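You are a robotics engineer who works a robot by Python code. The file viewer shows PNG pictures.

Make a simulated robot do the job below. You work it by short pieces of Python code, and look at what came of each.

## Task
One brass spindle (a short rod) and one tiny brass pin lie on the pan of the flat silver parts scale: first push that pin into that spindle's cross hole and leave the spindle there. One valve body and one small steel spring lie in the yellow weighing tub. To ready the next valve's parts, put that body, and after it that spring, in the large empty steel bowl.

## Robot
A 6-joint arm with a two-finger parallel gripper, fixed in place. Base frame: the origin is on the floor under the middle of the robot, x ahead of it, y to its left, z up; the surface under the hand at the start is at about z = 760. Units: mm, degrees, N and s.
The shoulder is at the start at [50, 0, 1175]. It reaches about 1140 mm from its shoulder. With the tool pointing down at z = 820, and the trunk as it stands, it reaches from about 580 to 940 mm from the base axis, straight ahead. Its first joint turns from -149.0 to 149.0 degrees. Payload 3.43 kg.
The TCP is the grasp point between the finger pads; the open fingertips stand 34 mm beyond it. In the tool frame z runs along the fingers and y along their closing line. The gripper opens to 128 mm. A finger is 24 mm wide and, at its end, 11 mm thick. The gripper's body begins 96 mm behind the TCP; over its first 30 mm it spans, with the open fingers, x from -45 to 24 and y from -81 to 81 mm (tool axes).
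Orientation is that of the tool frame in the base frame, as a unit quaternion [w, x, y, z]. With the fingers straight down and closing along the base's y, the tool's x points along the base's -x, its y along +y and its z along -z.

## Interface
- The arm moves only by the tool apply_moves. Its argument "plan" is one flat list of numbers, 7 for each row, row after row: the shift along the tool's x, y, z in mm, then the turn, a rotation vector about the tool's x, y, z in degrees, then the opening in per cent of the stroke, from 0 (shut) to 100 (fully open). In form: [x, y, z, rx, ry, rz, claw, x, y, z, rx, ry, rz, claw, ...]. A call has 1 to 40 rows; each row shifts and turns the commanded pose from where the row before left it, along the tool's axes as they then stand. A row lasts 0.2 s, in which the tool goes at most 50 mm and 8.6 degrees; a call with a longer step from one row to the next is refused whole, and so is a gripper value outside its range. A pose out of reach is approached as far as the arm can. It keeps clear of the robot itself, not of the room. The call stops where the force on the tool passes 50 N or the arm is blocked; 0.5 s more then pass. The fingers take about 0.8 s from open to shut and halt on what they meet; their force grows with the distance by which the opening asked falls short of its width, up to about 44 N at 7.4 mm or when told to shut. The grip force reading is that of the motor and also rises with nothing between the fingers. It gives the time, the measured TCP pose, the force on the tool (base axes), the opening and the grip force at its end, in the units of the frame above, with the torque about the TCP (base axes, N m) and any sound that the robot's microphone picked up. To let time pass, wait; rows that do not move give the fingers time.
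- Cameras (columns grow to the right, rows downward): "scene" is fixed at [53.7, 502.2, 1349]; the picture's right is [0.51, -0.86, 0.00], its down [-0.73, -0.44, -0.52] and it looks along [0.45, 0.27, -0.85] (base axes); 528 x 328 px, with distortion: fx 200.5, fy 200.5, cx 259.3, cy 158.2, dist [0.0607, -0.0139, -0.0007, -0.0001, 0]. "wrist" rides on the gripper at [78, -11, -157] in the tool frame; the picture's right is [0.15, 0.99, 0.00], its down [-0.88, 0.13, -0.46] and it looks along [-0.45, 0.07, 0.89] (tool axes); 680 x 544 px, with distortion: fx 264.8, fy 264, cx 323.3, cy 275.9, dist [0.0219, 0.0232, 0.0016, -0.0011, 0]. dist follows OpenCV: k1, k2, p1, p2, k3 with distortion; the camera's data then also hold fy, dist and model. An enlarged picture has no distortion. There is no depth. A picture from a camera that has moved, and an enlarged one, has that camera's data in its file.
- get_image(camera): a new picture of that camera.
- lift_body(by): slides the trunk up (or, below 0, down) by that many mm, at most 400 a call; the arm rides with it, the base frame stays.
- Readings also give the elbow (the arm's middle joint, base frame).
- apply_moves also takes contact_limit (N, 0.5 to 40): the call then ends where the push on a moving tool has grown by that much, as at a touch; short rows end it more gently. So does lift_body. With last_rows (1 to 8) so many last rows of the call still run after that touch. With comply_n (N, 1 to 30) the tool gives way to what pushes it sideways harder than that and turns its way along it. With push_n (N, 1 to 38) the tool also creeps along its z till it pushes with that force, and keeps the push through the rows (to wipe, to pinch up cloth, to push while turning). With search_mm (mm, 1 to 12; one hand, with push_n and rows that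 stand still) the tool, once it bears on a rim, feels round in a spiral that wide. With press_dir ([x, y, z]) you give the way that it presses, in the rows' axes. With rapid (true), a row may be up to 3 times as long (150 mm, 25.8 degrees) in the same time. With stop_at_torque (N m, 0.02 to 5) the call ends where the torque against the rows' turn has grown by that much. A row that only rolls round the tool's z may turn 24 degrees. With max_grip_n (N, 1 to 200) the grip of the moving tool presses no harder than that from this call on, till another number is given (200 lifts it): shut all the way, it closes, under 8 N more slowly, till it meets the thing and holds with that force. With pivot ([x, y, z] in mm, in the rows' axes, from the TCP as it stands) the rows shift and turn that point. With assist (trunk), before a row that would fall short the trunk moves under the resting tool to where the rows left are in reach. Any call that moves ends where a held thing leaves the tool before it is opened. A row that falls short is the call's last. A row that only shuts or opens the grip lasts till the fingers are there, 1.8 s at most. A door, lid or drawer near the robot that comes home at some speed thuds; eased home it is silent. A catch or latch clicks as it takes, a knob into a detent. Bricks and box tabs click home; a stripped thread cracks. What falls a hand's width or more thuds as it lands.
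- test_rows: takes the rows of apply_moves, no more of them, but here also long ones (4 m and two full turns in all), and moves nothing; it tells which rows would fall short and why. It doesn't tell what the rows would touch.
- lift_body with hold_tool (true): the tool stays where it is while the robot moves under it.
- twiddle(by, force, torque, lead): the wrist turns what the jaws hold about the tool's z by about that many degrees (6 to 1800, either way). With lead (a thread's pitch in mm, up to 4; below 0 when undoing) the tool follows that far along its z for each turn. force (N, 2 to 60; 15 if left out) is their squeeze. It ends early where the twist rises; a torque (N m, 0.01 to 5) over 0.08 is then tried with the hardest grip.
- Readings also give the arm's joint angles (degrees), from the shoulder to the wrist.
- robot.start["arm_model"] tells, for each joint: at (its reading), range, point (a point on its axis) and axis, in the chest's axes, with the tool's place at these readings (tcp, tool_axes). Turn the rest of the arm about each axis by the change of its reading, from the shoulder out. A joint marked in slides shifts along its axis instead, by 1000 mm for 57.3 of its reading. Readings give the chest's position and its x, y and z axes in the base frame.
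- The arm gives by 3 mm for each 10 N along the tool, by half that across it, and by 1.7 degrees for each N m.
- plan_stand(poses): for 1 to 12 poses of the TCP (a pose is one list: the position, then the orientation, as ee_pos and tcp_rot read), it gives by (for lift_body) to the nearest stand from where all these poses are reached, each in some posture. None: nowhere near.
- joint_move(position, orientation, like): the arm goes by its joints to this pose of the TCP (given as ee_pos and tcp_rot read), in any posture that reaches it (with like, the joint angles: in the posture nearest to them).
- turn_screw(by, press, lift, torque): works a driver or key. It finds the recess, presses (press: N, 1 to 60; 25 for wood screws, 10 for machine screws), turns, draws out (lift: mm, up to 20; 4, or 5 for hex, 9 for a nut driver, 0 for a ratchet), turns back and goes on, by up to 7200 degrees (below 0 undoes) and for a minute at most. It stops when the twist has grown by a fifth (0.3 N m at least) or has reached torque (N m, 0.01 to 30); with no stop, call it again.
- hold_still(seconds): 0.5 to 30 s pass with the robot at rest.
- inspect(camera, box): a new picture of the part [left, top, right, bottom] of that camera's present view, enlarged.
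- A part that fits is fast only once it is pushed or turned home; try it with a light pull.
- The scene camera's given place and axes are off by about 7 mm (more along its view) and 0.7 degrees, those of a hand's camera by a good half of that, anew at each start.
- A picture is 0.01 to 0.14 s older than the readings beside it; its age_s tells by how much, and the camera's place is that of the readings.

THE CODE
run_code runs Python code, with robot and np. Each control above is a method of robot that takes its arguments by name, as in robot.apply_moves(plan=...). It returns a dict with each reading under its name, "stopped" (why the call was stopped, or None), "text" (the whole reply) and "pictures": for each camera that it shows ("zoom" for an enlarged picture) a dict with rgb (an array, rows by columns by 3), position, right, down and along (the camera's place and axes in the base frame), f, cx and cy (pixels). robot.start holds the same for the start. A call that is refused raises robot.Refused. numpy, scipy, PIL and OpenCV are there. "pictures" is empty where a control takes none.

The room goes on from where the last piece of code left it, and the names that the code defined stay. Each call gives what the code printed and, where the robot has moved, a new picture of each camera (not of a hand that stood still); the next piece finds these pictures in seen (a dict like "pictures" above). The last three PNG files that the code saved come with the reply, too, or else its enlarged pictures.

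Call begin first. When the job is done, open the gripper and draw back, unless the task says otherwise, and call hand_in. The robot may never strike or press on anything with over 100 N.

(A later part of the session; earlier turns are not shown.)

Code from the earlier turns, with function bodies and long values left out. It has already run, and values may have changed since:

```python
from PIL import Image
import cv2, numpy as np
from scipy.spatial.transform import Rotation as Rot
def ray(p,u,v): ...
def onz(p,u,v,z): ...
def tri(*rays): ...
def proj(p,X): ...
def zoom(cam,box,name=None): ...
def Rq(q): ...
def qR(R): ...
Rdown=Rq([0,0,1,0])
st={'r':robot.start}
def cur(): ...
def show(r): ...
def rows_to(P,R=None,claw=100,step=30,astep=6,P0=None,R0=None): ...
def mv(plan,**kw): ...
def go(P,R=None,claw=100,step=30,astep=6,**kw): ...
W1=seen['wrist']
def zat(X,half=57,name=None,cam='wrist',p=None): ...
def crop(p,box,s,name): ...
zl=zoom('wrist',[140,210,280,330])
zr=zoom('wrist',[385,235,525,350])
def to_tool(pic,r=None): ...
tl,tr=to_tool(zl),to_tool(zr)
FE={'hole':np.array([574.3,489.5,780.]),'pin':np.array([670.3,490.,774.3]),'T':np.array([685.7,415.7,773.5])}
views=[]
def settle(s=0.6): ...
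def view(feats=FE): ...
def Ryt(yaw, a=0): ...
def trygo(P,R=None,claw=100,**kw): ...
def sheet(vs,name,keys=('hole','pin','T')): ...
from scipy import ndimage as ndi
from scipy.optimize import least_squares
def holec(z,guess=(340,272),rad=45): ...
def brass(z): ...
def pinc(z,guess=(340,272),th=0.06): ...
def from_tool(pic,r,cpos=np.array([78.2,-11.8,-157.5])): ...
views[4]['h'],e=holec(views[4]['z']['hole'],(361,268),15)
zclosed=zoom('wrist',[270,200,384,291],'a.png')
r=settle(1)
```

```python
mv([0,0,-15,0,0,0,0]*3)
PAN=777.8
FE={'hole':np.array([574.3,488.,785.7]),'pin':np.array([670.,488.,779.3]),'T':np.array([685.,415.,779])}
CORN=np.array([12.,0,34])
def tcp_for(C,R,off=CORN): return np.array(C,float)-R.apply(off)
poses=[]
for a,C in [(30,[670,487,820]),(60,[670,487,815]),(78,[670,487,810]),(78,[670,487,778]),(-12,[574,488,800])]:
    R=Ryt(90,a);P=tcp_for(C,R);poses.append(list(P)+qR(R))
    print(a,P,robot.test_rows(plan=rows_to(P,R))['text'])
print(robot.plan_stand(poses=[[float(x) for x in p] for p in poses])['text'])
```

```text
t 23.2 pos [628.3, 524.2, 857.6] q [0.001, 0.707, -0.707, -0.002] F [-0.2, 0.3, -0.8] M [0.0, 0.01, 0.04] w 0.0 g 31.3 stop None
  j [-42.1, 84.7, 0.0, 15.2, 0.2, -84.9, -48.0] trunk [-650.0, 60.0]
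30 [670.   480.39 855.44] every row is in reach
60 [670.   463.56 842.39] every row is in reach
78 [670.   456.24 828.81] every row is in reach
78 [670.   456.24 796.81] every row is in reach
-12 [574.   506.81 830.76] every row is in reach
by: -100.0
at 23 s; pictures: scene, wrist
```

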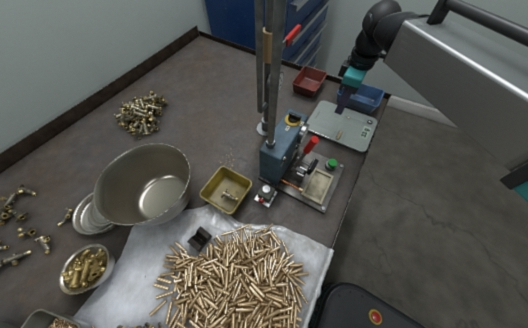

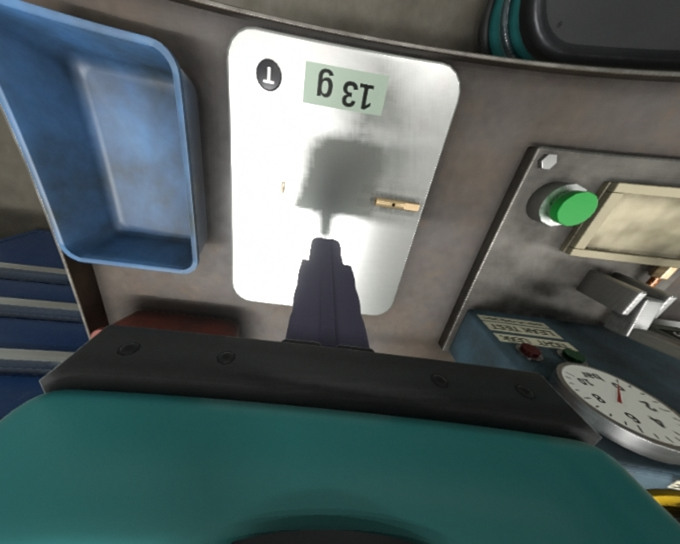

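```python
CL=12
for a,C in [(0,[670,500,815]),(25,[670,505,815]),(50,[670,490,815])]:
    R=Ryt(90,a)
    if trygo(tcp_for(C,R),R,claw=CL,astep=4): view()
sheet(views[-3:],'a.png')
```

```text
t 24.3 pos [670.8, 513.3, 848.1] q [-0.001, 0.707, -0.707, 0.002] F [-0.2, -0.2, 0.5] M [-0.03, -0.01, -0.03] w 15.2 g 0.0 stop None
  j [-39.7, 84.3, 0.0, 16.6, -0.4, -84.0, -50.3] trunk [-650.0, 60.0]
cam in tool [  77.25  -11.5  -158.12] [670.7, 513.5, 848.2] [-0.001, 0.707, -0.707, 0.003]
t 26.8 pos [670.2, 501.9, 850.4] q [0.153, -0.69, 0.69, 0.153] F [1.3, 1.4, 0.6] M [0.0, 0.02, 0.0] w 15.2 g 0.1 stop None
  j [-32.6, 82.2, 0.0, 12.8, 22.4, -69.6, -62.9] trunk [-650.0, 60.0]
cam in tool [  78.1   -12.66 -159.79] [670.4, 501.6, 850.5] [0.152, -0.69, 0.691, 0.154]
t 29.2 pos [670.4, 471.9, 847.7] q [0.299, -0.641, 0.642, 0.295] F [0.2, 0.3, -0.1] M [-0.02, 0.0, 0.02] w 15.2 g 0.0 stop None
  j [-24.6, 76.1, 0.0, 10.4, 51.6, -62.3, -85.2] trunk [-650.0, 60.0]
cam in tool [  77.21  -11.58 -157.88] [670.4, 472.0, 847.5] [-0.299, 0.642, -0.641, -0.296]
at 30 s; pictures: scene, wrist, a.png
```

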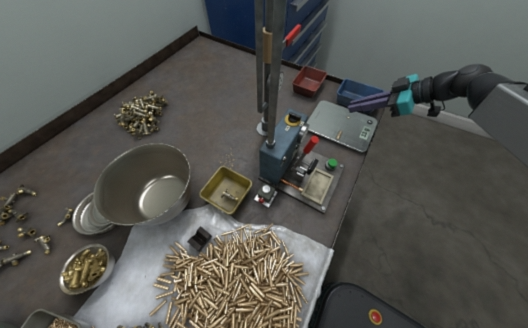

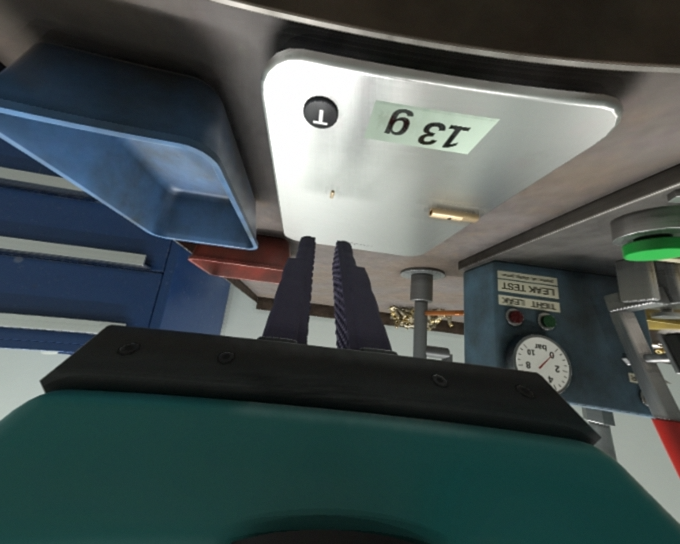

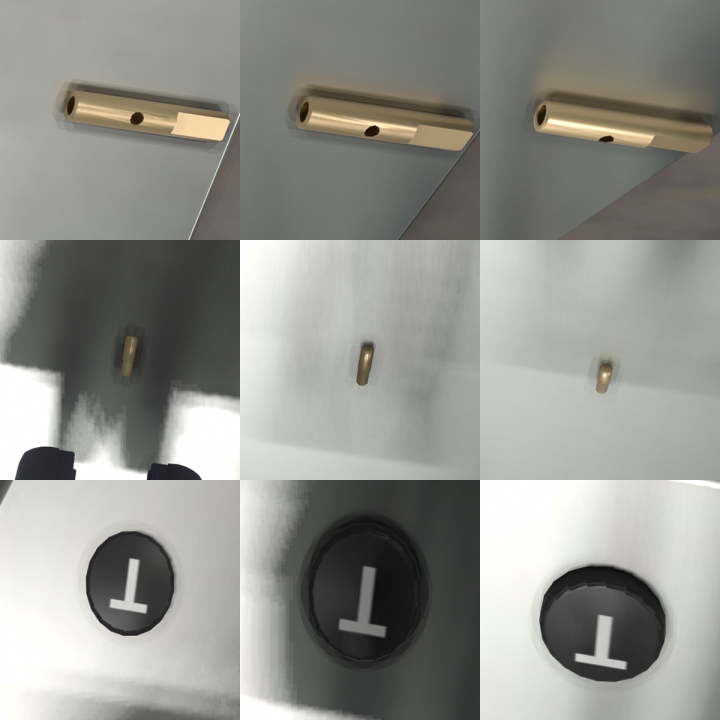

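```python
def Tc(z):
    g=ndi.gaussian_filter(z['rgb'].astype(float).mean(2),1.0)
    dark=ndi.binary_opening(g<75,iterations=2)
    holes=ndi.binary_fill_holes(dark)&~dark
    l,n=ndi.label(holes);best=None
    for i in range(1,n+1):
        m=(l==i)&(g>0.5*(np.percentile(g[l==i],90)+45));ys,xs=np.nonzero(m)
        if len(xs)<400:continue
        d=np.hypot(xs.mean()-340,ys.mean()-272)
        if best is None or d<best[0]:best=(d,np.array([xs.mean(),ys.mean()]),len(xs))
    return best
for i,v in enumerate(views):
    if i>=5:
        g={5:(368,269),6:(360,291),7:(350,304)}[i]
        v['h'],e=holec(v['z']['hole'],g,10)
        if i==7:v['h']=None
        v['p']=pinc(v['z']['pin'],th=0.08)
    t=Tc(v['z']['T']) if i not in(0,2) else None
    v['T']=None if t is None else t[1]
    print(i,v['h'],v['p'][0],t)
zt=zoom('wrist',[270,200,384,291],'a.png');print(zt['f'],zt['cx'],zt['cy'],zclosed['f'],zclosed['cx'],zclosed['cy'])
im=np.clip(zt['rgb'].astype(float)*1.8,0,255).astype(np.uint8);crop({'rgb':im},(160,190,500,360),3,'b.png')
```

```text
0 [325.72 268.89] [328.64 279.62] None
1 [328.55 284.87] [333.51 285.73] (np.float64(22.836985168757195), array([334.05, 294.05]), 785)
2 [343.84 266.46] [334.4  271.26] None
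3 [356.   269.03] [343.93 261.93] (np.float64(11.081065746028536), array([340.49, 260.93]), 1940)
4 [360.6  268.41] [347.95 266.89] (np.float64(12.233698781637814), array([350.46, 265.66]), 2303)
5 [367.85 269.14] [354.57 263.13] (np.float64(21.593737064384445), array([356.42, 257.98]), 2143)
6 [360.48 290.25] [347.88 278.66] (np.float64(16.25357181158549), array([346.81, 286.76]), 3159)
7 None [346.67 300.52] (np.float64(77.53653960229208), array([343.27, 349.47]), 2809)
1580.9 317.6 454.7 1580.9 317.6 454.7
at 30 s; pictures: a.png, b.png
```

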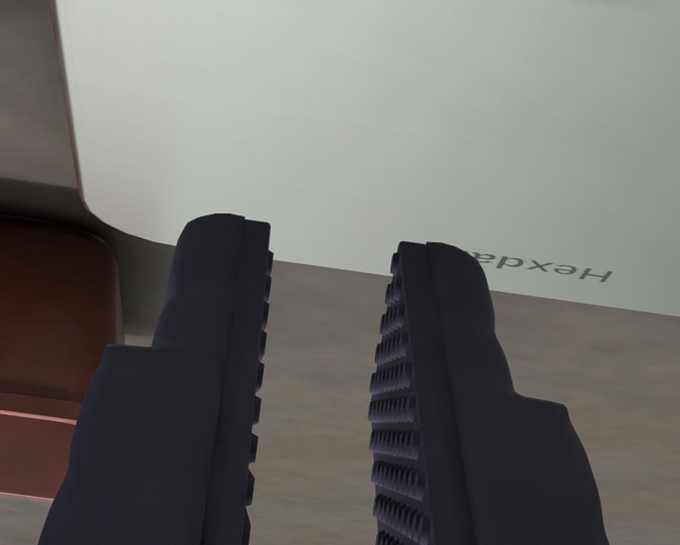

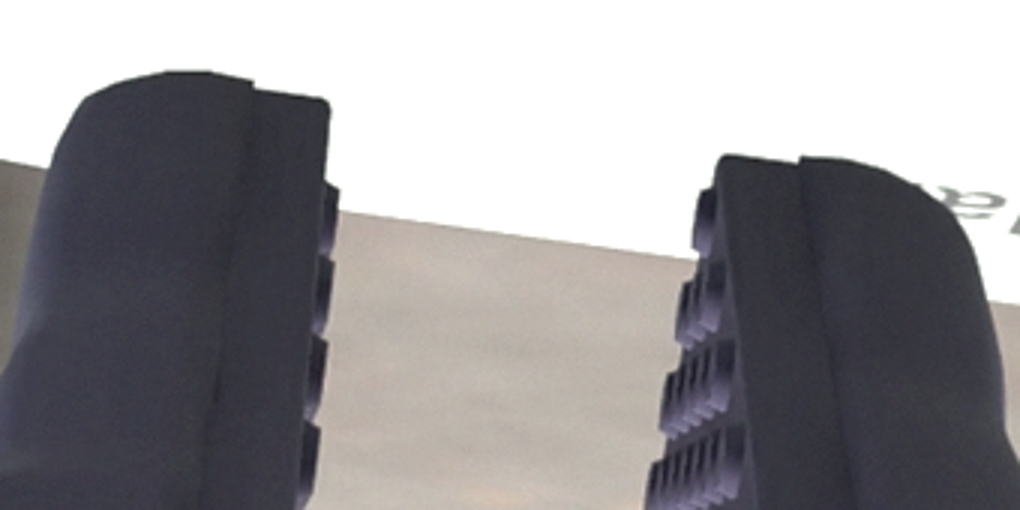

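```python
Rc0=Rot.from_matrix(np.mean([np.c_[t['right'],t['down'],t['along']] for t in [to_tool(v['w'],v['r']) for v in views]],0))
pc0=np.mean([to_tool(v['w'],v['r'])['position'] for v in views],0);print(pc0)
def toolpose(v,mode='avg'):
    r,w=v['r'],v['w']
    p1=np.array(r['ee_pos']);R1=Rq(r['tcp_rot'])
    R2=Rot.from_matrix(np.c_[w['right'],w['down'],w['along']])*Rc0.inv(); p2=w['position']-R2.apply(pc0)
    if mode=='tcp':return p1,R1
    if mode=='cam':return p2,R2
    return (p1+p2)/2,R1*Rot.from_rotvec((R1.inv()*R2).as_rotvec()/2)
def nrm(z,uv): return np.array([(uv[0]-z['cx'])/z['f'],(uv[1]-z['cy'])/z['f']])
fing=[(nrm(zt,(270,223)),[1,-8.35]),(nrm(zt,(400,241)),[1,8.35]),(nrm(zl,(468,75)),[1,-64.75]),(nrm(zr,(131,73)),[1,64.75]),(nrm(zl,(469,208)),[-1,-64.75]),(nrm(zr,(93,197)),[-1,64.75])]
def ba(mode):
    n=len(views)
    def res(x):
        pc=pc0+x[:3];Rc=Rc0*Rot.from_rotvec(x[3:6]);X={'h':x[6:9],'p':x[9:12],'T':x[12:15]};hw=x[15]
        out=list(x[:3]/3)+list(np.degrees(x[3:6])/0.4)+[(hw-11.6)/0.3,(X['p'][2]-PAN-1.5)/0.5]
        for m,(s,y) in fing:
            c=Rc.inv().apply(np.array([s*hw,y,33.8])-pc);out+=list((c[:2]/c[2]-m)*200/0.25)
        for i,v in enumerate(views):
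            d=x[16+6*i:22+6*i];p,R=toolpose(v,mode);p=p+d[:3];R=R*Rot.from_rotvec(d[3:])
            out+=list(d[:3]/0.5)+list(np.degrees(d[3:])/0.12)
            for k,zk in(('h','hole'),('p','pin'),('T','T')):
                uv=v[k] if k!='p' else v['p'][0]
                if uv is None:continue
                c=Rc.inv().apply(R.inv().apply(X[k]-p)-pc);out+=list((c[:2]/c[2]-nrm(v['z'][zk],uv))*c[2]/0.15)
        return np.array(out)
    x0=np.r_[np.zeros(6),FE['hole'],FE['pin'],FE['T'],11.6,np.zeros(6*n)]
    s=least_squares(res,x0,x_scale='jac');x=s.x
    print(mode,'cost',round(s.cost,1),'dpc',x[:3],'drot',np.degrees(x[3:6]),'h',x[6:9],'p',x[9:12],'T',x[12:15],'hw',round(x[15],2))
    return x
for m in('tcp','cam','avg'): xb=ba(m)
print(xb[16:].reshape(-1,6)*np.array([1,1,1,57.3,57.3,57.3]))
PC=pc0+xb[:3];RC=Rc0*Rot.from_rotvec(xb[3:6])
```

```text
[  78.04  -11.89 -158.05]
tcp cost 10.6 dpc [-0.7   0.52  0.73] drot [-0.1  -0.24  0.13] h [575.39 487.81 785.97] p [669.95 487.91 779.69] T [684.68 416.02 781.49] hw 11.66
cam cost 13.4 dpc [-0.01  0.53  0.65] drot [-0.25 -0.25  0.08] h [575.09 487.51 786.27] p [669.71 487.71 779.87] T [684.47 415.77 781.52] hw 11.71
avg cost 7.1 dpc [-0.36  0.52  0.69] drot [-0.17 -0.24  0.1 ] h [575.24 487.66 786.12] p [669.83 487.81 779.78] T [684.58 415.89 781.5 ] hw 11.69
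[[ 0.21  0.32 -0.01 -0.02 -0.01  0.  ]
 [-0.48 -0.2  -0.19  0.03  0.04  0.01]
 [ 0.45  0.38  0.18  0.01 -0.05 -0.01]
 [-0.17  0.33  0.04 -0.02 -0.02  0.02]
 [ 0.21 -0.21  0.34 -0.01  0.02  0.03]
 [ 0.24 -0.14 -0.17  0.03 -0.   -0.07]
 [-0.2  -0.12 -0.24 -0.    0.01 -0.01]
 [-0.26 -0.36 -0.43 -0.01  0.01  0.02]]
at 30 s; pictures: none, as the robot has not moved
```

```python
def grip(c,n=2,**kw):
    r=robot.apply_moves(plan=[0,0,0,0,0,0,c]*n,**kw);st['r']=r;print('claw',c,'w',r['width'],'g',r['grasp_force'],'t',r['time'],r['stopped']);return r
for c in (6,2,6,1,6,0.5,6,0.2,6): grip(c,4)
# pin dimensions
def cal(pic,v):
    p,R=toolpose(v);q=dict(pic);q['position']=p+R.apply(PC);M=(R*RC).as_matrix();q['right'],q['down'],q['along']=M[:,0],M[:,1],M[:,2];return q
def ortho(pic,C,half=(8,8),s=40,interp=cv2.INTER_CUBIC):
    xs=np.arange(-half[0],half[0],1/s);ys=np.arange(half[1],-half[1],-1/s)
    X,Y=np.meshgrid(xs,ys);P=np.stack([C[0]+X,C[1]+Y,np.full_like(X,C[2])],-1)-pic['position']
    u=pic['cx']+pic['f']*(P@pic['right'])/(P@pic['along']);w=pic['cy']+pic['f']*(P@pic['down'])/(P@pic['along'])
    return cv2.remap(pic['rgb'],u.astype(np.float32),w.astype(np.float32),interp)
ims=[]
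for i in (0,2,3,4,5):
    v=views[i];z=cal(v['z']['pin'],v);C=onz(z,*v['p'][0],779.5);im=ortho(z,C,(3,6),40).copy()
    for k in range(-5,6): cv2.line(im,(0,240+40*k),(12,240+40*k),(255,0,0),1)
    ims.append(im)
Image.fromarray(np.hstack(ims)).save('a.png')
ims=[]
for i in (0,3):
    v=views[i];z=cal(v['z']['hole'],v);C=onz(z,*v['h'],786);ims.append(ortho(z,C,(28,8),20))
Image.fromarray(np.vstack(ims)).save('b.png')
```

```text
claw 6 w 7.9 g 0.1 t 31.2 None
claw 2 w 1.9 g 0.1 t 33.0 None
claw 6 w 7.9 g 0.1 t 34.4 None
claw 1 w 0.0 g 33.9 t 35.8 None
claw 6 w 8.2 g 0.1 t 37.2 None
claw 0.5 w 0.1 g 33.9 t 38.6 None
claw 6 w 8.1 g 0.1 t 40.2 None
claw 0.2 w 0.0 g 34.1 t 41.6 None
claw 6 w 8.1 g 0.1 t 43.2 None
at 43 s; pictures: scene, wrist, a.png, b.png
```

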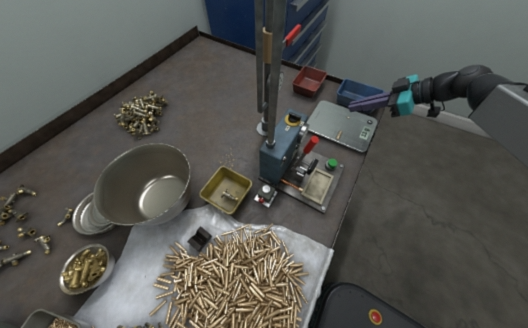

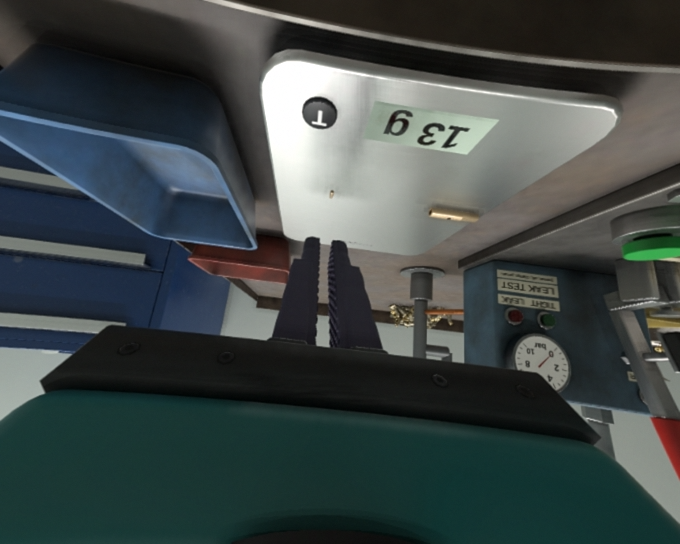

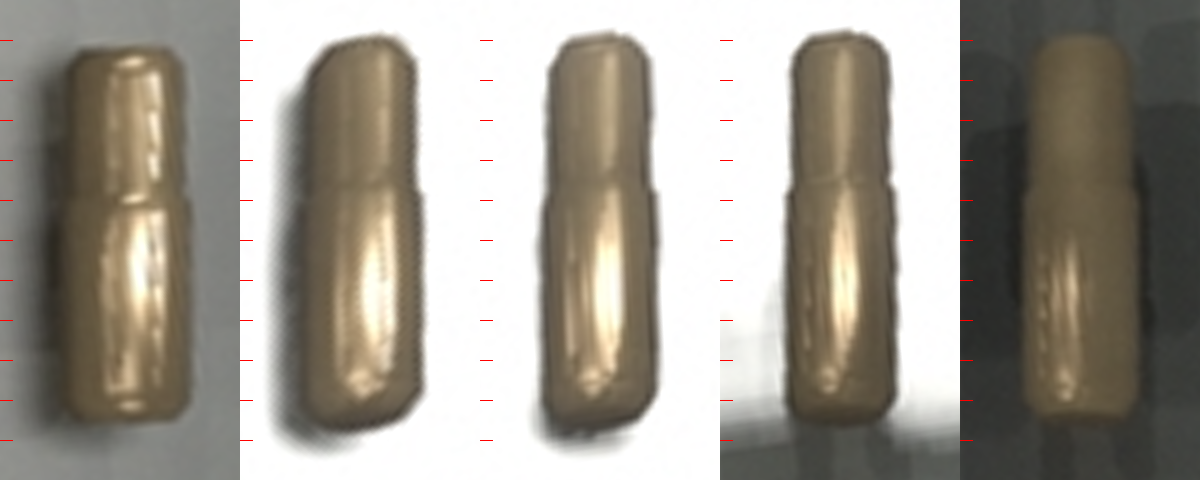

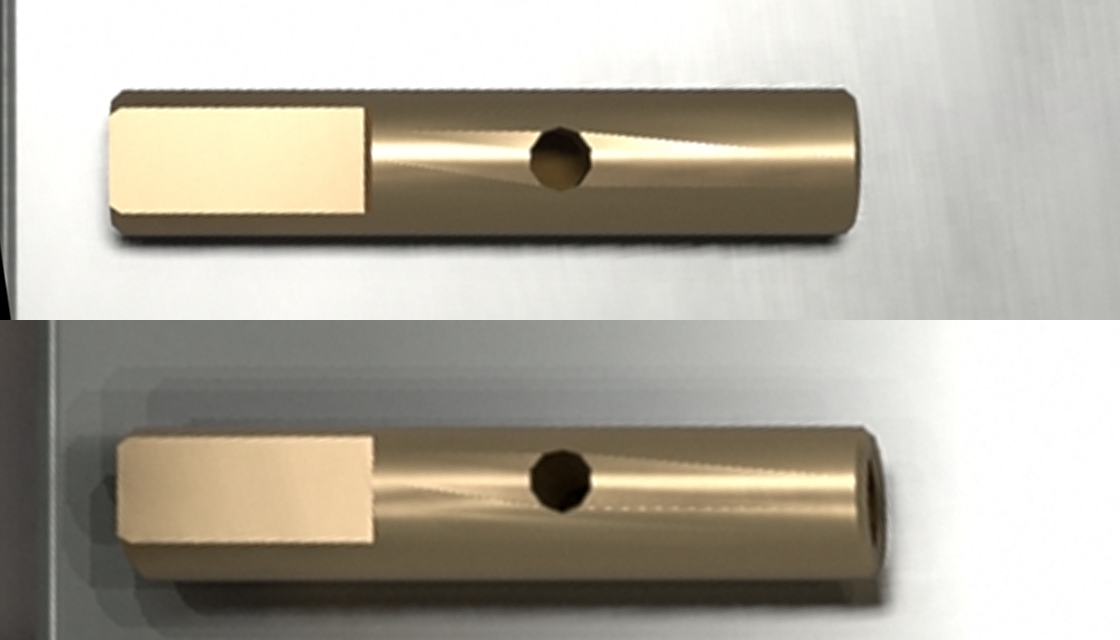

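```python
for c in (1.5,6,1.15,6): grip(c,4)
CL=6
A=78;RP=Ryt(90,A)
CP=np.array([669.85,487.4,778.4])
trygo(tcp_for(CP+[0,0,35],RP),RP,claw=CL,astep=3)
r=settle();show(r)
def corner(r=None,off=CORN):
    r=r or st['r'];return np.array(r['ee_pos'])+Rq(r['tcp_rot']).apply(off)
print(corner())
zoom('scene',[320,70,440,145],'a.png')
zoom('wrist',[250,150,410,278],'b.png')
```

```text
claw 1.5 w 0.0 g 33.8 t 44.6 None
claw 6 w 8.2 g 0.0 t 46.2 None
claw 1.15 w 0.0 g 34.5 t 47.6 None
claw 6 w 7.8 g 0.0 t 49.0 None
t 51.4 pos [669.3, 457.9, 831.6] q [0.448, -0.549, 0.551, 0.441] F [0.3, 0.1, 0.5] M [0.0, 0.0, 0.01] w 7.8 g 0.0 stop None
  j [-19.3, 66.0, 0.0, 11.3, 86.5, -67.2, -111.5] trunk [-650.0, 60.0]
t 52.0 pos [669.5, 457.8, 831.7] q [0.448, -0.549, 0.551, 0.441] F [-0.9, -0.5, -0.1] M [-0.02, 0.0, -0.02] w 7.8 g 0.1 stop None
  j [-19.3, 66.0, 0.0, 11.3, 86.5, -67.2, -111.4] trunk [-650.0, 60.0]
[669.87 488.52 812.83]
at 52 s; pictures: scene, wrist, a.png, b.png
```

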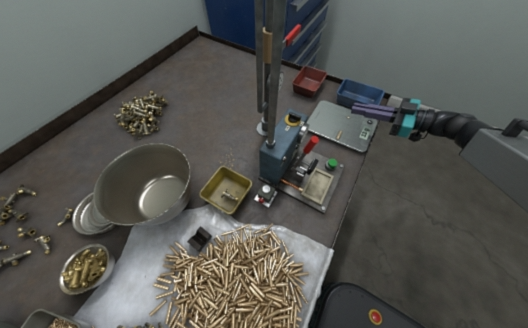

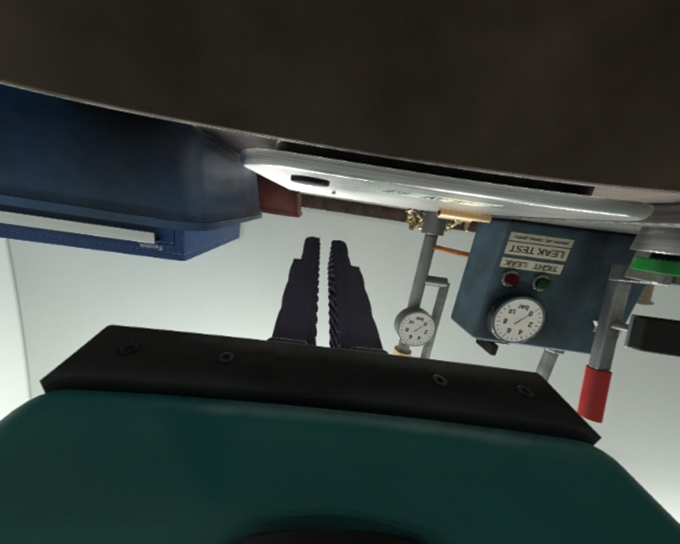

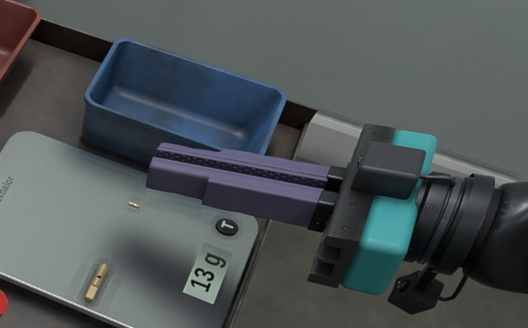

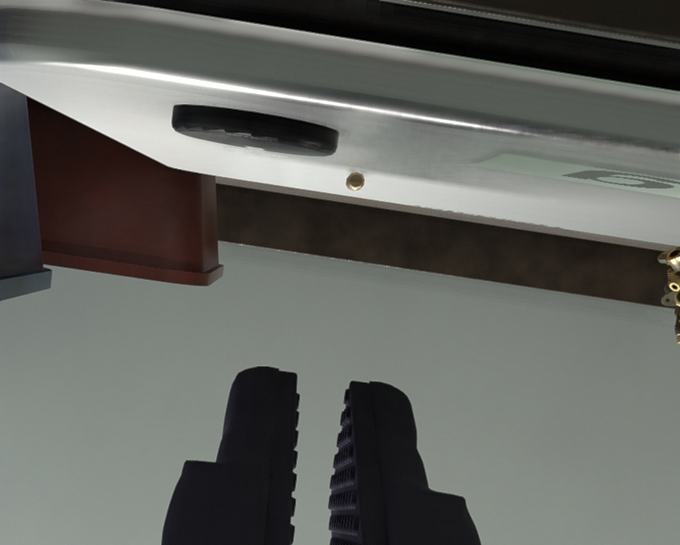

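```python
def toolcam(z):
    q=dict(z);M=RC.as_matrix();q['position']=PC.copy();q['right'],q['down'],q['along']=M[:,0],M[:,1],M[:,2];return q
def poseinfo():
    r=st['r'];w=robot.get_image(camera='wrist')['pictures']['wrist'];v={'r':r,'w':w}
    out=[]
    for m in('tcp','cam','avg'):
        p,R=toolpose(v,m);out.append((p,R))
    p,R=out[2]
    print('corner',*[o[0]+o[1].apply(CORN) for o in out],'ytool',np.round(R.apply([0,1,0]),4).tolist(),'ztool',np.round(R.apply([0,0,1]),4).tolist())
    return v
v=poseinfo()
z=zoom('wrist',[250,150,410,278]);c=pinc(z,(355,181))[0] if False else np.array([355.3,181.3])
o,d=ray(cal(z,v),*c);print('pin on y plane',o+d*(486-o[1])/d[1])
def shift(d,claw,n=None,rot=(0,0,0),**kw):
    # relative move given in base axes
    p,R=cur();d=np.array(d,float);n=n or int(max(1,np.ceil(np.linalg.norm(d)/10)))
    row=list(R.inv().apply(d/n))+list(R.inv().apply(np.array(rot,float))/n)+[claw]
    return mv([float(x) for x in row]*n,**kw)
shift([0,-0.5,-28],CL,n=7)
settle();v=poseinfo()
zs=zoom('scene',[310,95,398,150],'a.png')
```

```text
corner [669.87 488.52 812.83] [670.14 488.54 813.63] [670.01 488.53 813.23] ytool [-0.9999, 0.009, -0.0051] ztool [0.0099, 0.9777, -0.2098]
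pin on y plane [669.79 486.   780.03]
t 53.8 pos [669.7, 456.8, 802.6] q [0.447, -0.549, 0.551, 0.442] F [-0.6, 0.2, -0.2] M [0.02, 0.01, 0.03] w 7.8 g 0.0 stop None
  j [-19.3, 63.9, 0.0, 12.0, 87.4, -67.1, -113.7] trunk [-650.0, 60.0]
corner [670.07 487.52 783.93] [669.02 488.53 785.  ] [669.54 488.03 784.47] ytool [-1.0, 0.0082, -0.0047] ztool [0.009, 0.9776, -0.2101]
at 54 s; pictures: scene, wrist, a.png
```

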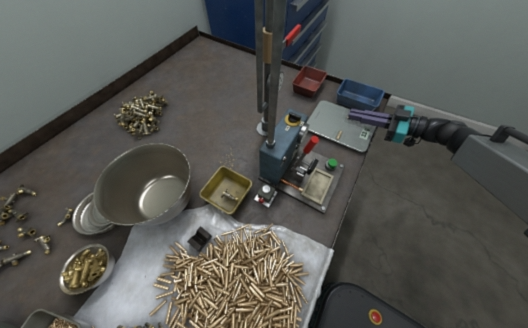

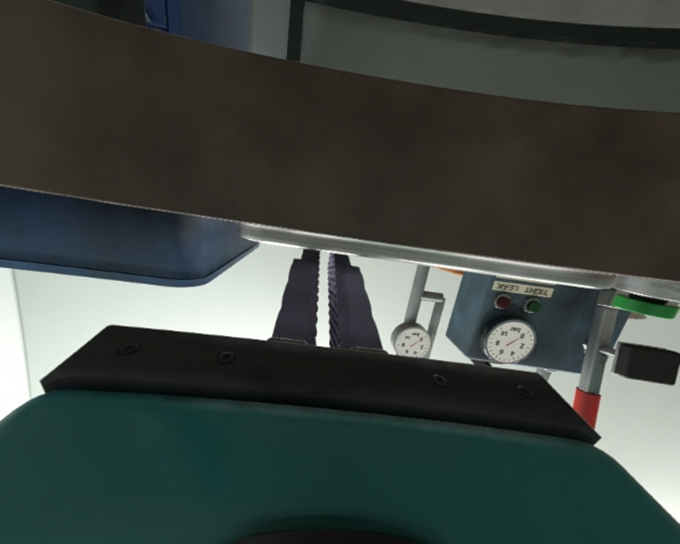

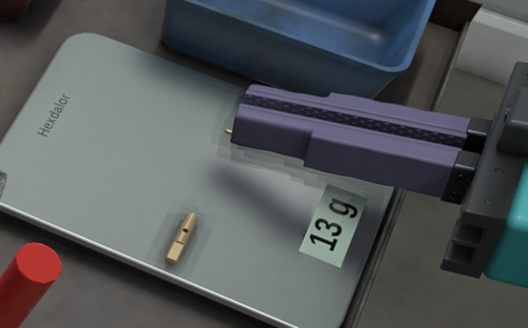

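```python
shift([0.2,-0.6,-3],CL,n=2)
r=shift([0,0,-5],CL,n=20,contact_limit=1.5)
r=settle(1);print(r['mean force']);v=poseinfo()
def scenez(name,box=(310,95,398,150),cr=None,s=2):
    z=zoom('scene',box)
    im=Image.fromarray(z['rgb'])
    if cr: im=im.crop(cr)
    im.resize((im.width*s,im.height*s),Image.BICUBIC).save(name);return z
zs=scenez('a.png',cr=(150,70,420,290),s=4)
```

```text
t 55.1 pos [672.7, 455.8, 800.2] q [0.447, -0.549, 0.551, 0.442] F [1.3, 0.3, -1.2] M [0.01, 0.01, -0.03] w 7.8 g 0.1 stop None
  j [-19.2, 63.7, 0.0, 12.0, 87.4, -67.1, -113.9] trunk [-650.0, 60.0]
t 59.3 pos [670.2, 457.5, 797.2] q [0.448, -0.549, 0.551, 0.441] F [0.5, -0.3, -0.5] M [0.01, 0.0, 0.01] w 7.8 g 0.1 stop None
  j [-19.3, 63.5, 0.0, 12.2, 87.5, -67.0, -114.1] trunk [-650.0, 60.0]
[-0.17, -0.07, 0.18]
corner [670.57 488.12 778.33] [670.74 489.44 778.51] [670.66 488.78 778.42] ytool [-1.0, 0.0078, -0.005] ztool [0.0086, 0.9776, -0.2103]
at 60 s; pictures: scene, wrist, a.png
```

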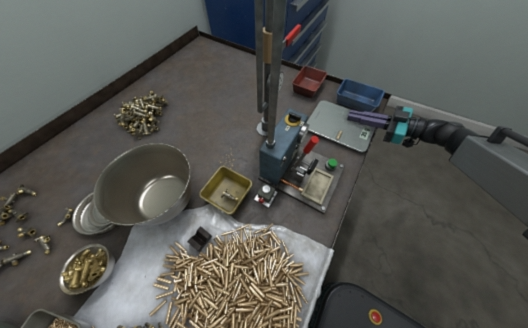

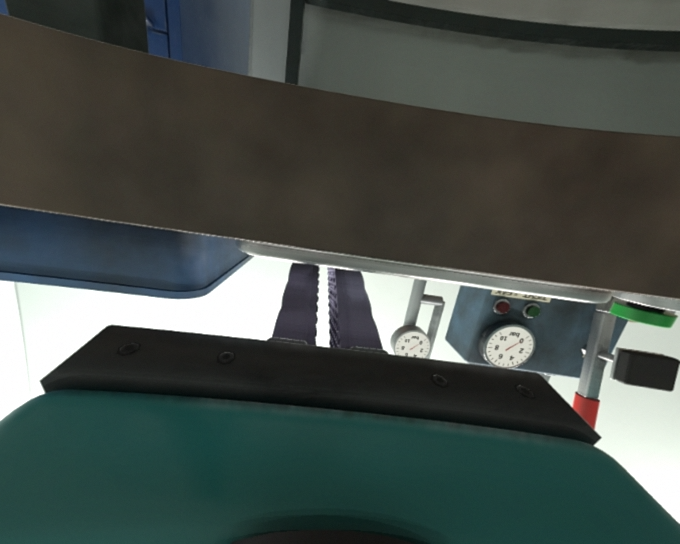

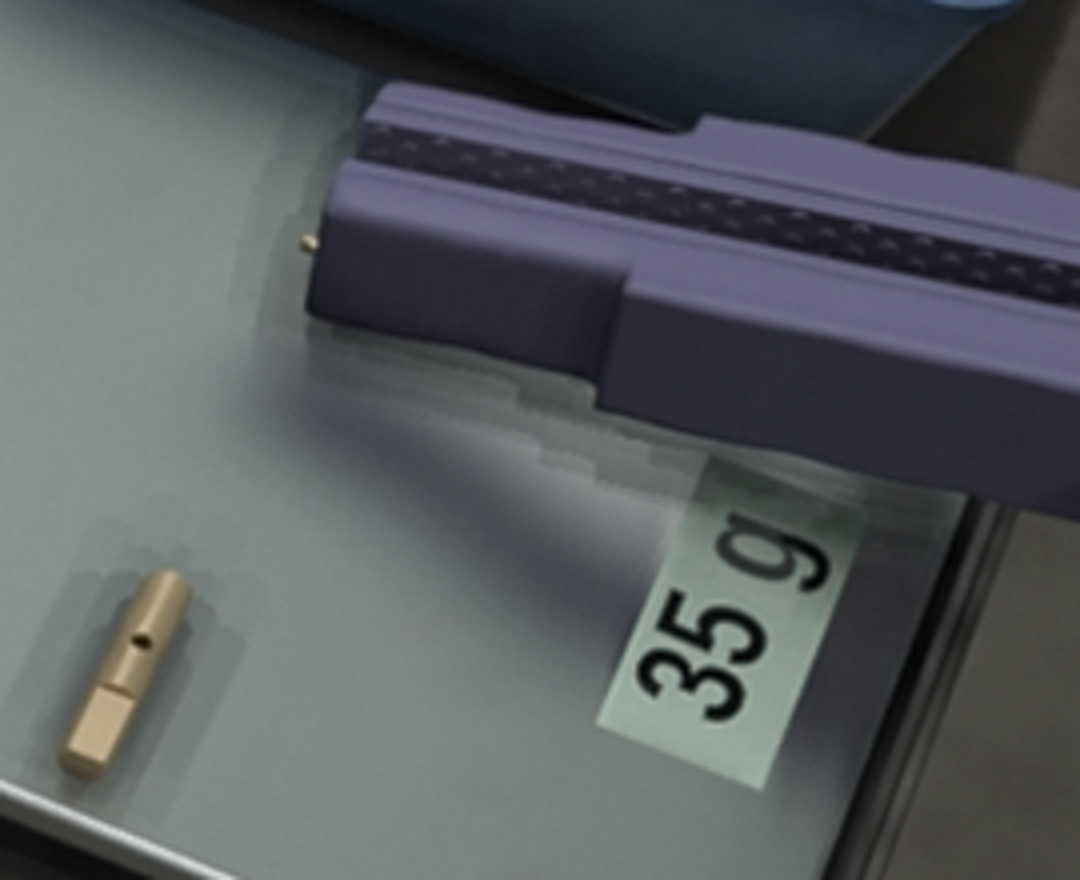

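```python
def sp(u,v,cr=(150,70),s=4): return (cr[0]+(u+0.5)/s-0.5,cr[1]+(v+0.5)/s-0.5)
print('pin tip',onz(zs,*sp(299,241),779.8),'finger corner low',onz(zs,*sp(307,312),778.8))
print('top pad corners',onz(zs,*sp(345,160),801.8),onz(zs,*sp(365,122),801.8))
print('hole',onz(zs,*sp(142,640),786))
crop(zs,(205,80,275,160),12,'a.png')
```

```text
pin tip [679.35 493.41 779.8 ] finger corner low [666.52 487.53 778.8 ]
top pad corners [675.11 493.02 801.8 ] [684.51 492.88 801.8 ]
hole [583.42 488.12 786.  ]
at 60 s; pictures: a.png
```

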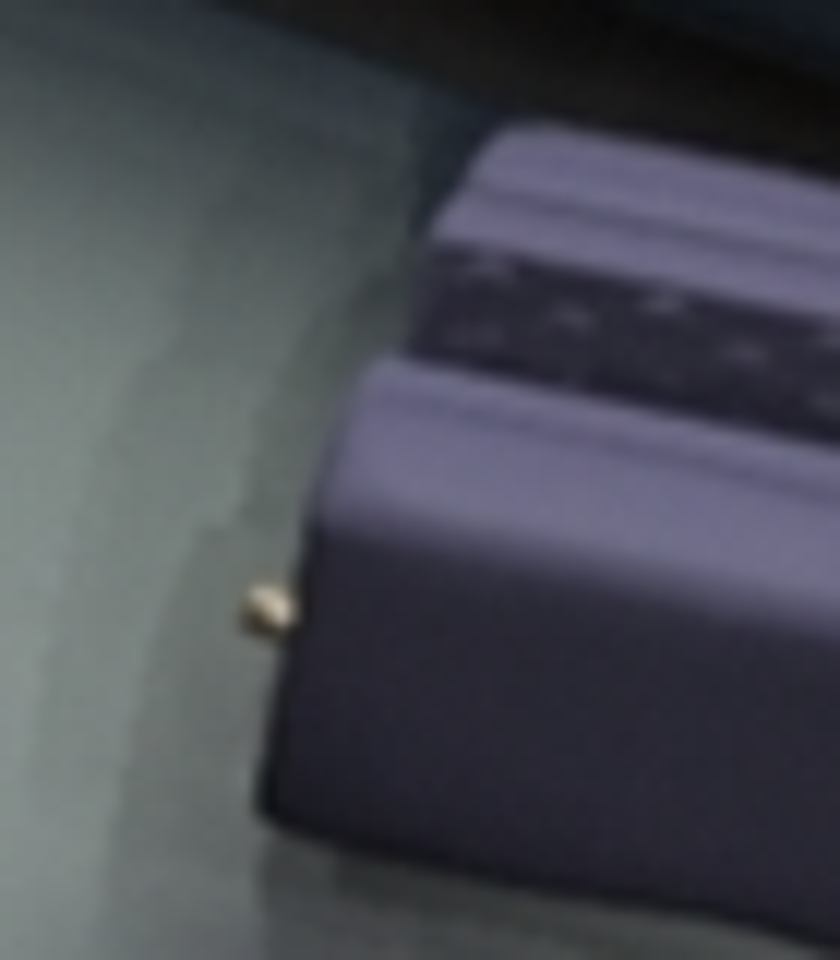

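```python
r=grip(2,5);show(r)
zs=scenez('a.png',cr=(150,70,420,290),s=3)
```

```text
claw 2 w 2.6 g 3.3 t 62.3 None
t 62.3 pos [669.3, 457.1, 797.1] q [0.447, -0.549, 0.55, 0.444] F [0.4, 0.9, 2.8] M [0.05, 0.03, -0.02] w 2.6 g 3.3 stop None
  j [-19.2, 63.5, 0.0, 12.2, 87.6, -67.4, -114.2] trunk [-650.0, 60.0]
at 62 s; pictures: scene, wrist, a.png
```

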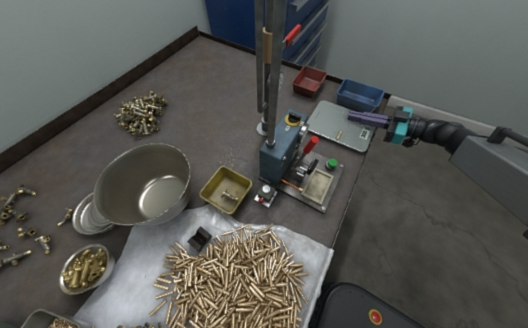

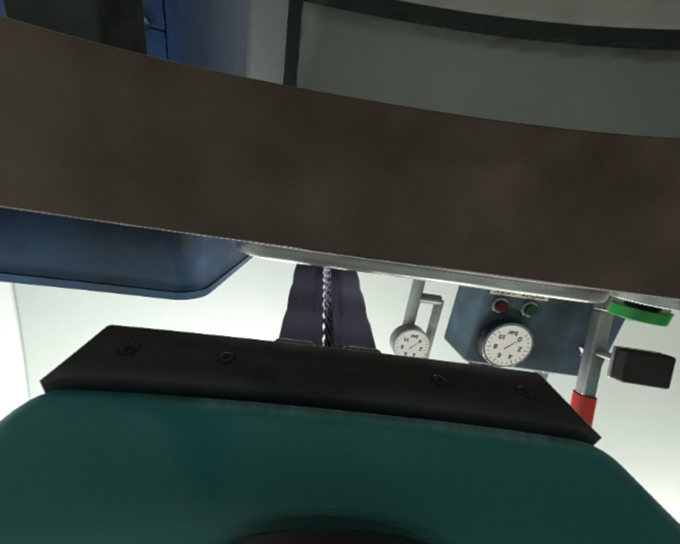

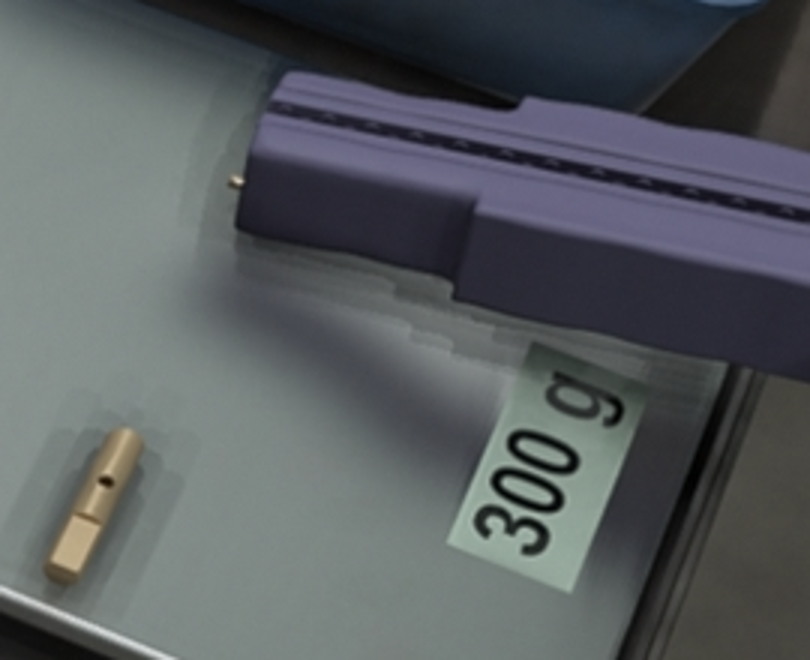

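```python
r=grip(0,5,max_grip_n=12);show(r);print(r['text'])
zs=scenez('a.png',cr=(150,70,420,290),s=3)
```

```text
claw 0 w 2.1 g 12.1 t 63.7 None
t 63.7 pos [669.1, 457.2, 797.2] q [0.446, -0.548, 0.55, 0.444] F [0.4, -0.6, 3.0] M [0.09, -0.02, -0.01] w 2.1 g 12.1 stop None
  j [-19.3, 63.5, 0.0, 12.2, 87.5, -67.4, -114.0] trunk [-650.0, 60.0]
time: 63.7
ee_pos: [669.1, 457.2, 797.2]
tcp_rot: [0.446, -0.548, 0.55, 0.444]
wrist_force: [0.4, -0.6, 3.0]
mean force: [0.16, 0.15, 2.75]
moment: [0.09, -0.02, -0.01]
width: 2.1
grasp_force: 12.1
joint angles: [-19.3, 63.5, 0.0, 12.2, 87.5, -67.4, -114.0]
elbow: [586.9, 189.3, 892.7]
joints allow a turn about the tool's z of: [280.0, -50.0]
trunk travel left (down, up): [-650.0, 60.0]
chest position: [-0.4, -0.6, 1174.7]
chest axes: [[1.0, 0.0, 0.0003], [0.0, 1.0, 0.0001], [-0.0003, -0.0001, 1.0]]
at 64 s; pictures: scene, wrist, a.png
```

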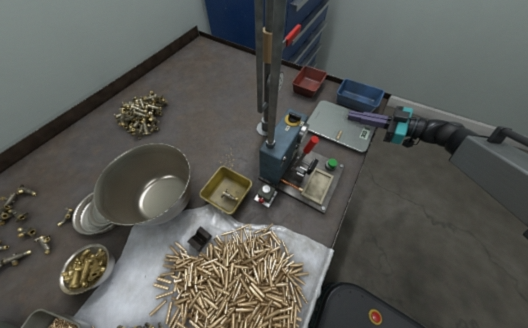

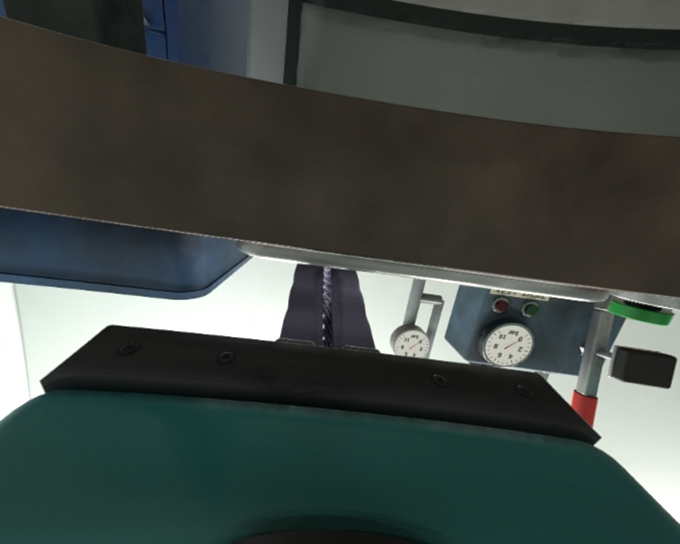

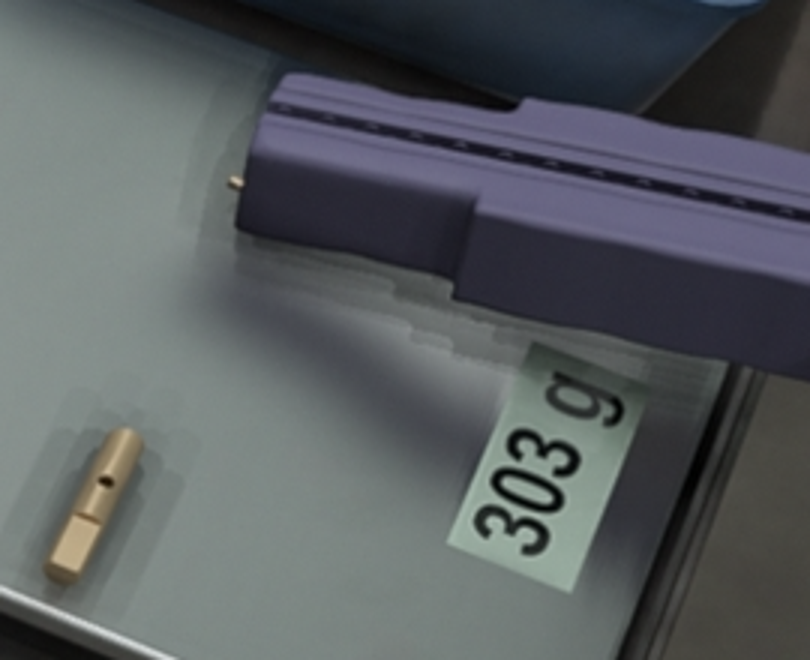

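```python
shift([0,0,6],0,n=4)
shift([0,0,29],0,n=5)
settle();v=poseinfo()
zs=scenez('a.png',box=(320,85,408,140),s=2)
zt2=zoom('wrist',[270,200,384,291],'b.png');crop(zt2,(290,190,390,280),9,'c.png')
```

```text
t 64.8 pos [670.0, 458.3, 803.2] q [0.445, -0.549, 0.551, 0.444] F [-0.3, -0.5, -0.1] M [0.01, 0.0, 0.01] w 2.2 g 12.2 stop None
  j [-19.3, 64.0, 0.0, 12.0, 87.1, -67.3, -113.3] trunk [-650.0, 60.0]
t 66.2 pos [669.8, 457.2, 832.1] q [0.445, -0.549, 0.551, 0.444] F [0.2, 0.4, 0.8] M [0.01, 0.02, 0.03] w 2.2 g 11.7 stop None
  j [-19.3, 66.1, 0.0, 11.3, 86.2, -67.4, -111.1] trunk [-650.0, 60.0]
corner [669.88 487.93 813.23] [668.01 490.04 813.3 ] [668.95 488.98 813.27] ytool [-1.0, 0.0038, 0.0001] ztool [0.0037, 0.9775, -0.211]
at 67 s; pictures: scene, wrist, a.png, b.png, c.png
```

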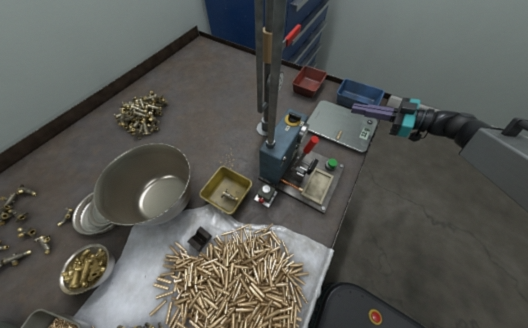

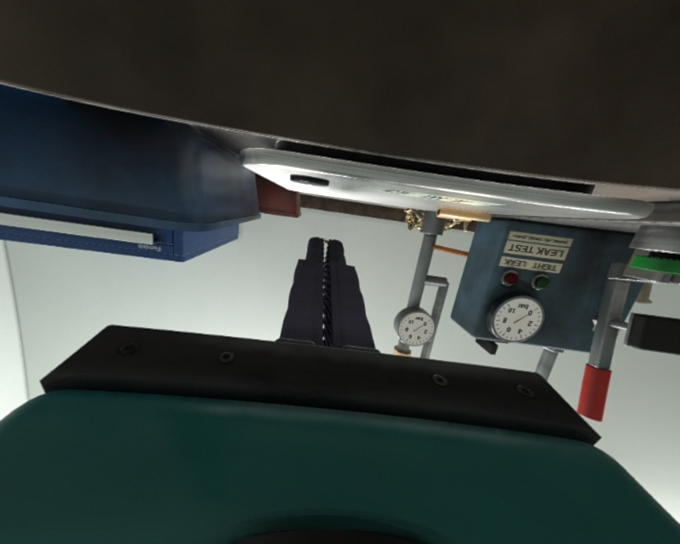

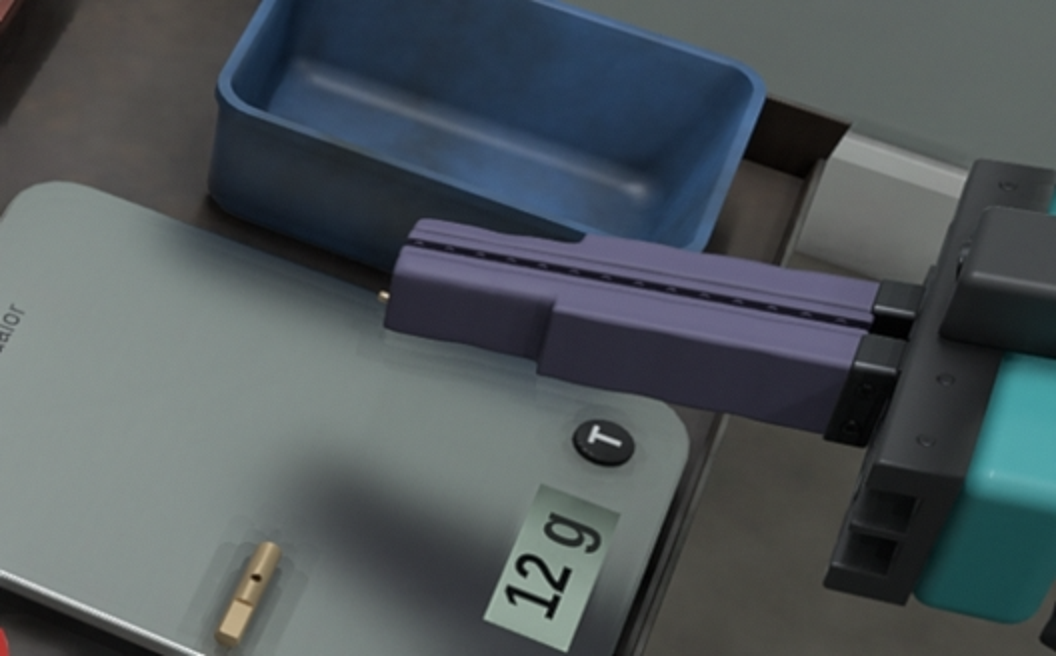

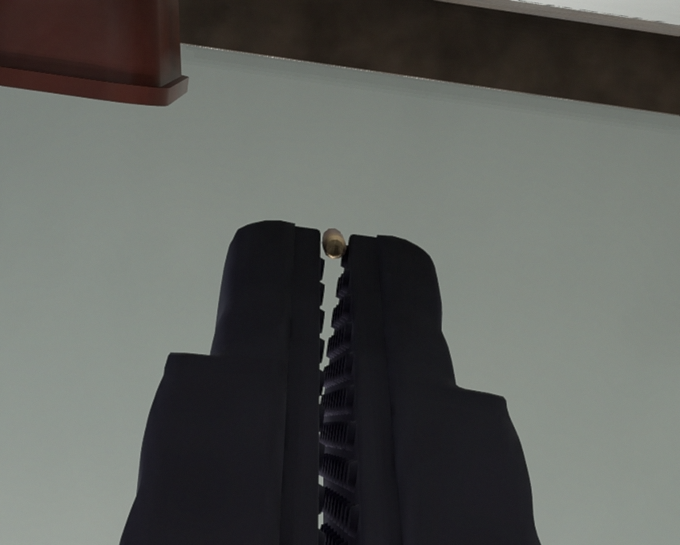

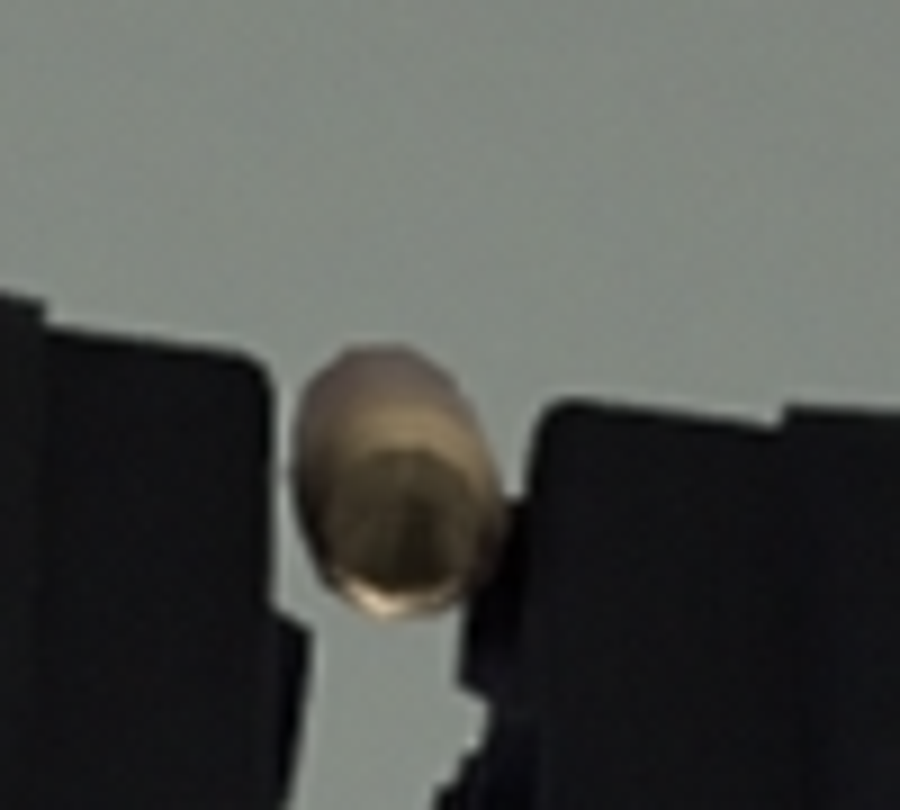

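```python
tz=toolcam(zt2)
REAR=onz(tz,335.0,247.6,29.8);print('rear',REAR)
PD=np.array([-np.sin(np.radians(12.1)),0,np.cos(np.radians(12.1))])
TIP=REAR+9.4*PD;print('tip',TIP,proj(tz,TIP))
print('machine corner',onz(W1,487,147,935),onz(W1,441,148,935),onz(W1,415,110,890))
HOLE=np.array([575.2,487.7,786.0])
R=Ryt(90,30);trygo(tcp_for([650,488,830],R,TIP),R,claw=0,astep=3)
RI=Ryt(90,-12.1)
R=Ryt(90,0);trygo(tcp_for([610,488,830],R,TIP),R,claw=0,astep=3)
trygo(tcp_for(HOLE+[0,0,30],RI,TIP),RI,claw=0,astep=2,step=8)
settle();v=poseinfo()
z=zoom('wrist',[270,195,384,286],'a.png')
```

```text
rear [11.06  0.01 29.8 ]
tip [ 9.09  0.01 38.99] [332.24 237.66]
machine corner [460.46 638.73 935.  ] [468.27 586.9  935.  ] [430.87 557.68 890.  ]
t 70.3 pos [650.8, 476.3, 868.2] q [-0.183, 0.684, -0.682, -0.183] F [-0.6, 0.6, 0.0] M [-0.01, 0.0, 0.02] w 2.2 g 12.0 stop None
  j [-30.4, 82.3, 0.0, 10.6, 27.6, -68.6, -67.0] trunk [-650.0, 60.0]
t 72.7 pos [609.8, 497.8, 869.3] q [0.001, -0.706, 0.708, -0.004] F [-0.9, 0.1, 0.9] M [-0.01, -0.04, 0.01] w 2.2 g 11.5 stop None
  j [-41.8, 85.4, 0.0, 13.2, -0.4, -85.3, -48.0] trunk [-650.0, 60.0]
t 74.4 pos [574.6, 504.8, 852.1] q [-0.075, -0.702, 0.704, -0.072] F [-0.2, 0.8, 0.6] M [0.02, -0.03, 0.02] w 2.2 g 11.5 stop None
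  j [-46.6, 83.9, 0.0, 14.3, -8.0, -92.7, -43.0] trunk [-650.0, 60.0]
corner [574.28 486.08 821.15] [573.65 485.6  820.74] [573.96 485.84 820.94] ytool [-1.0, 0.0039, 0.0065] ztool [-0.0071, -0.2088, -0.9779]
at 75 s; pictures: scene, wrist, a.png
```

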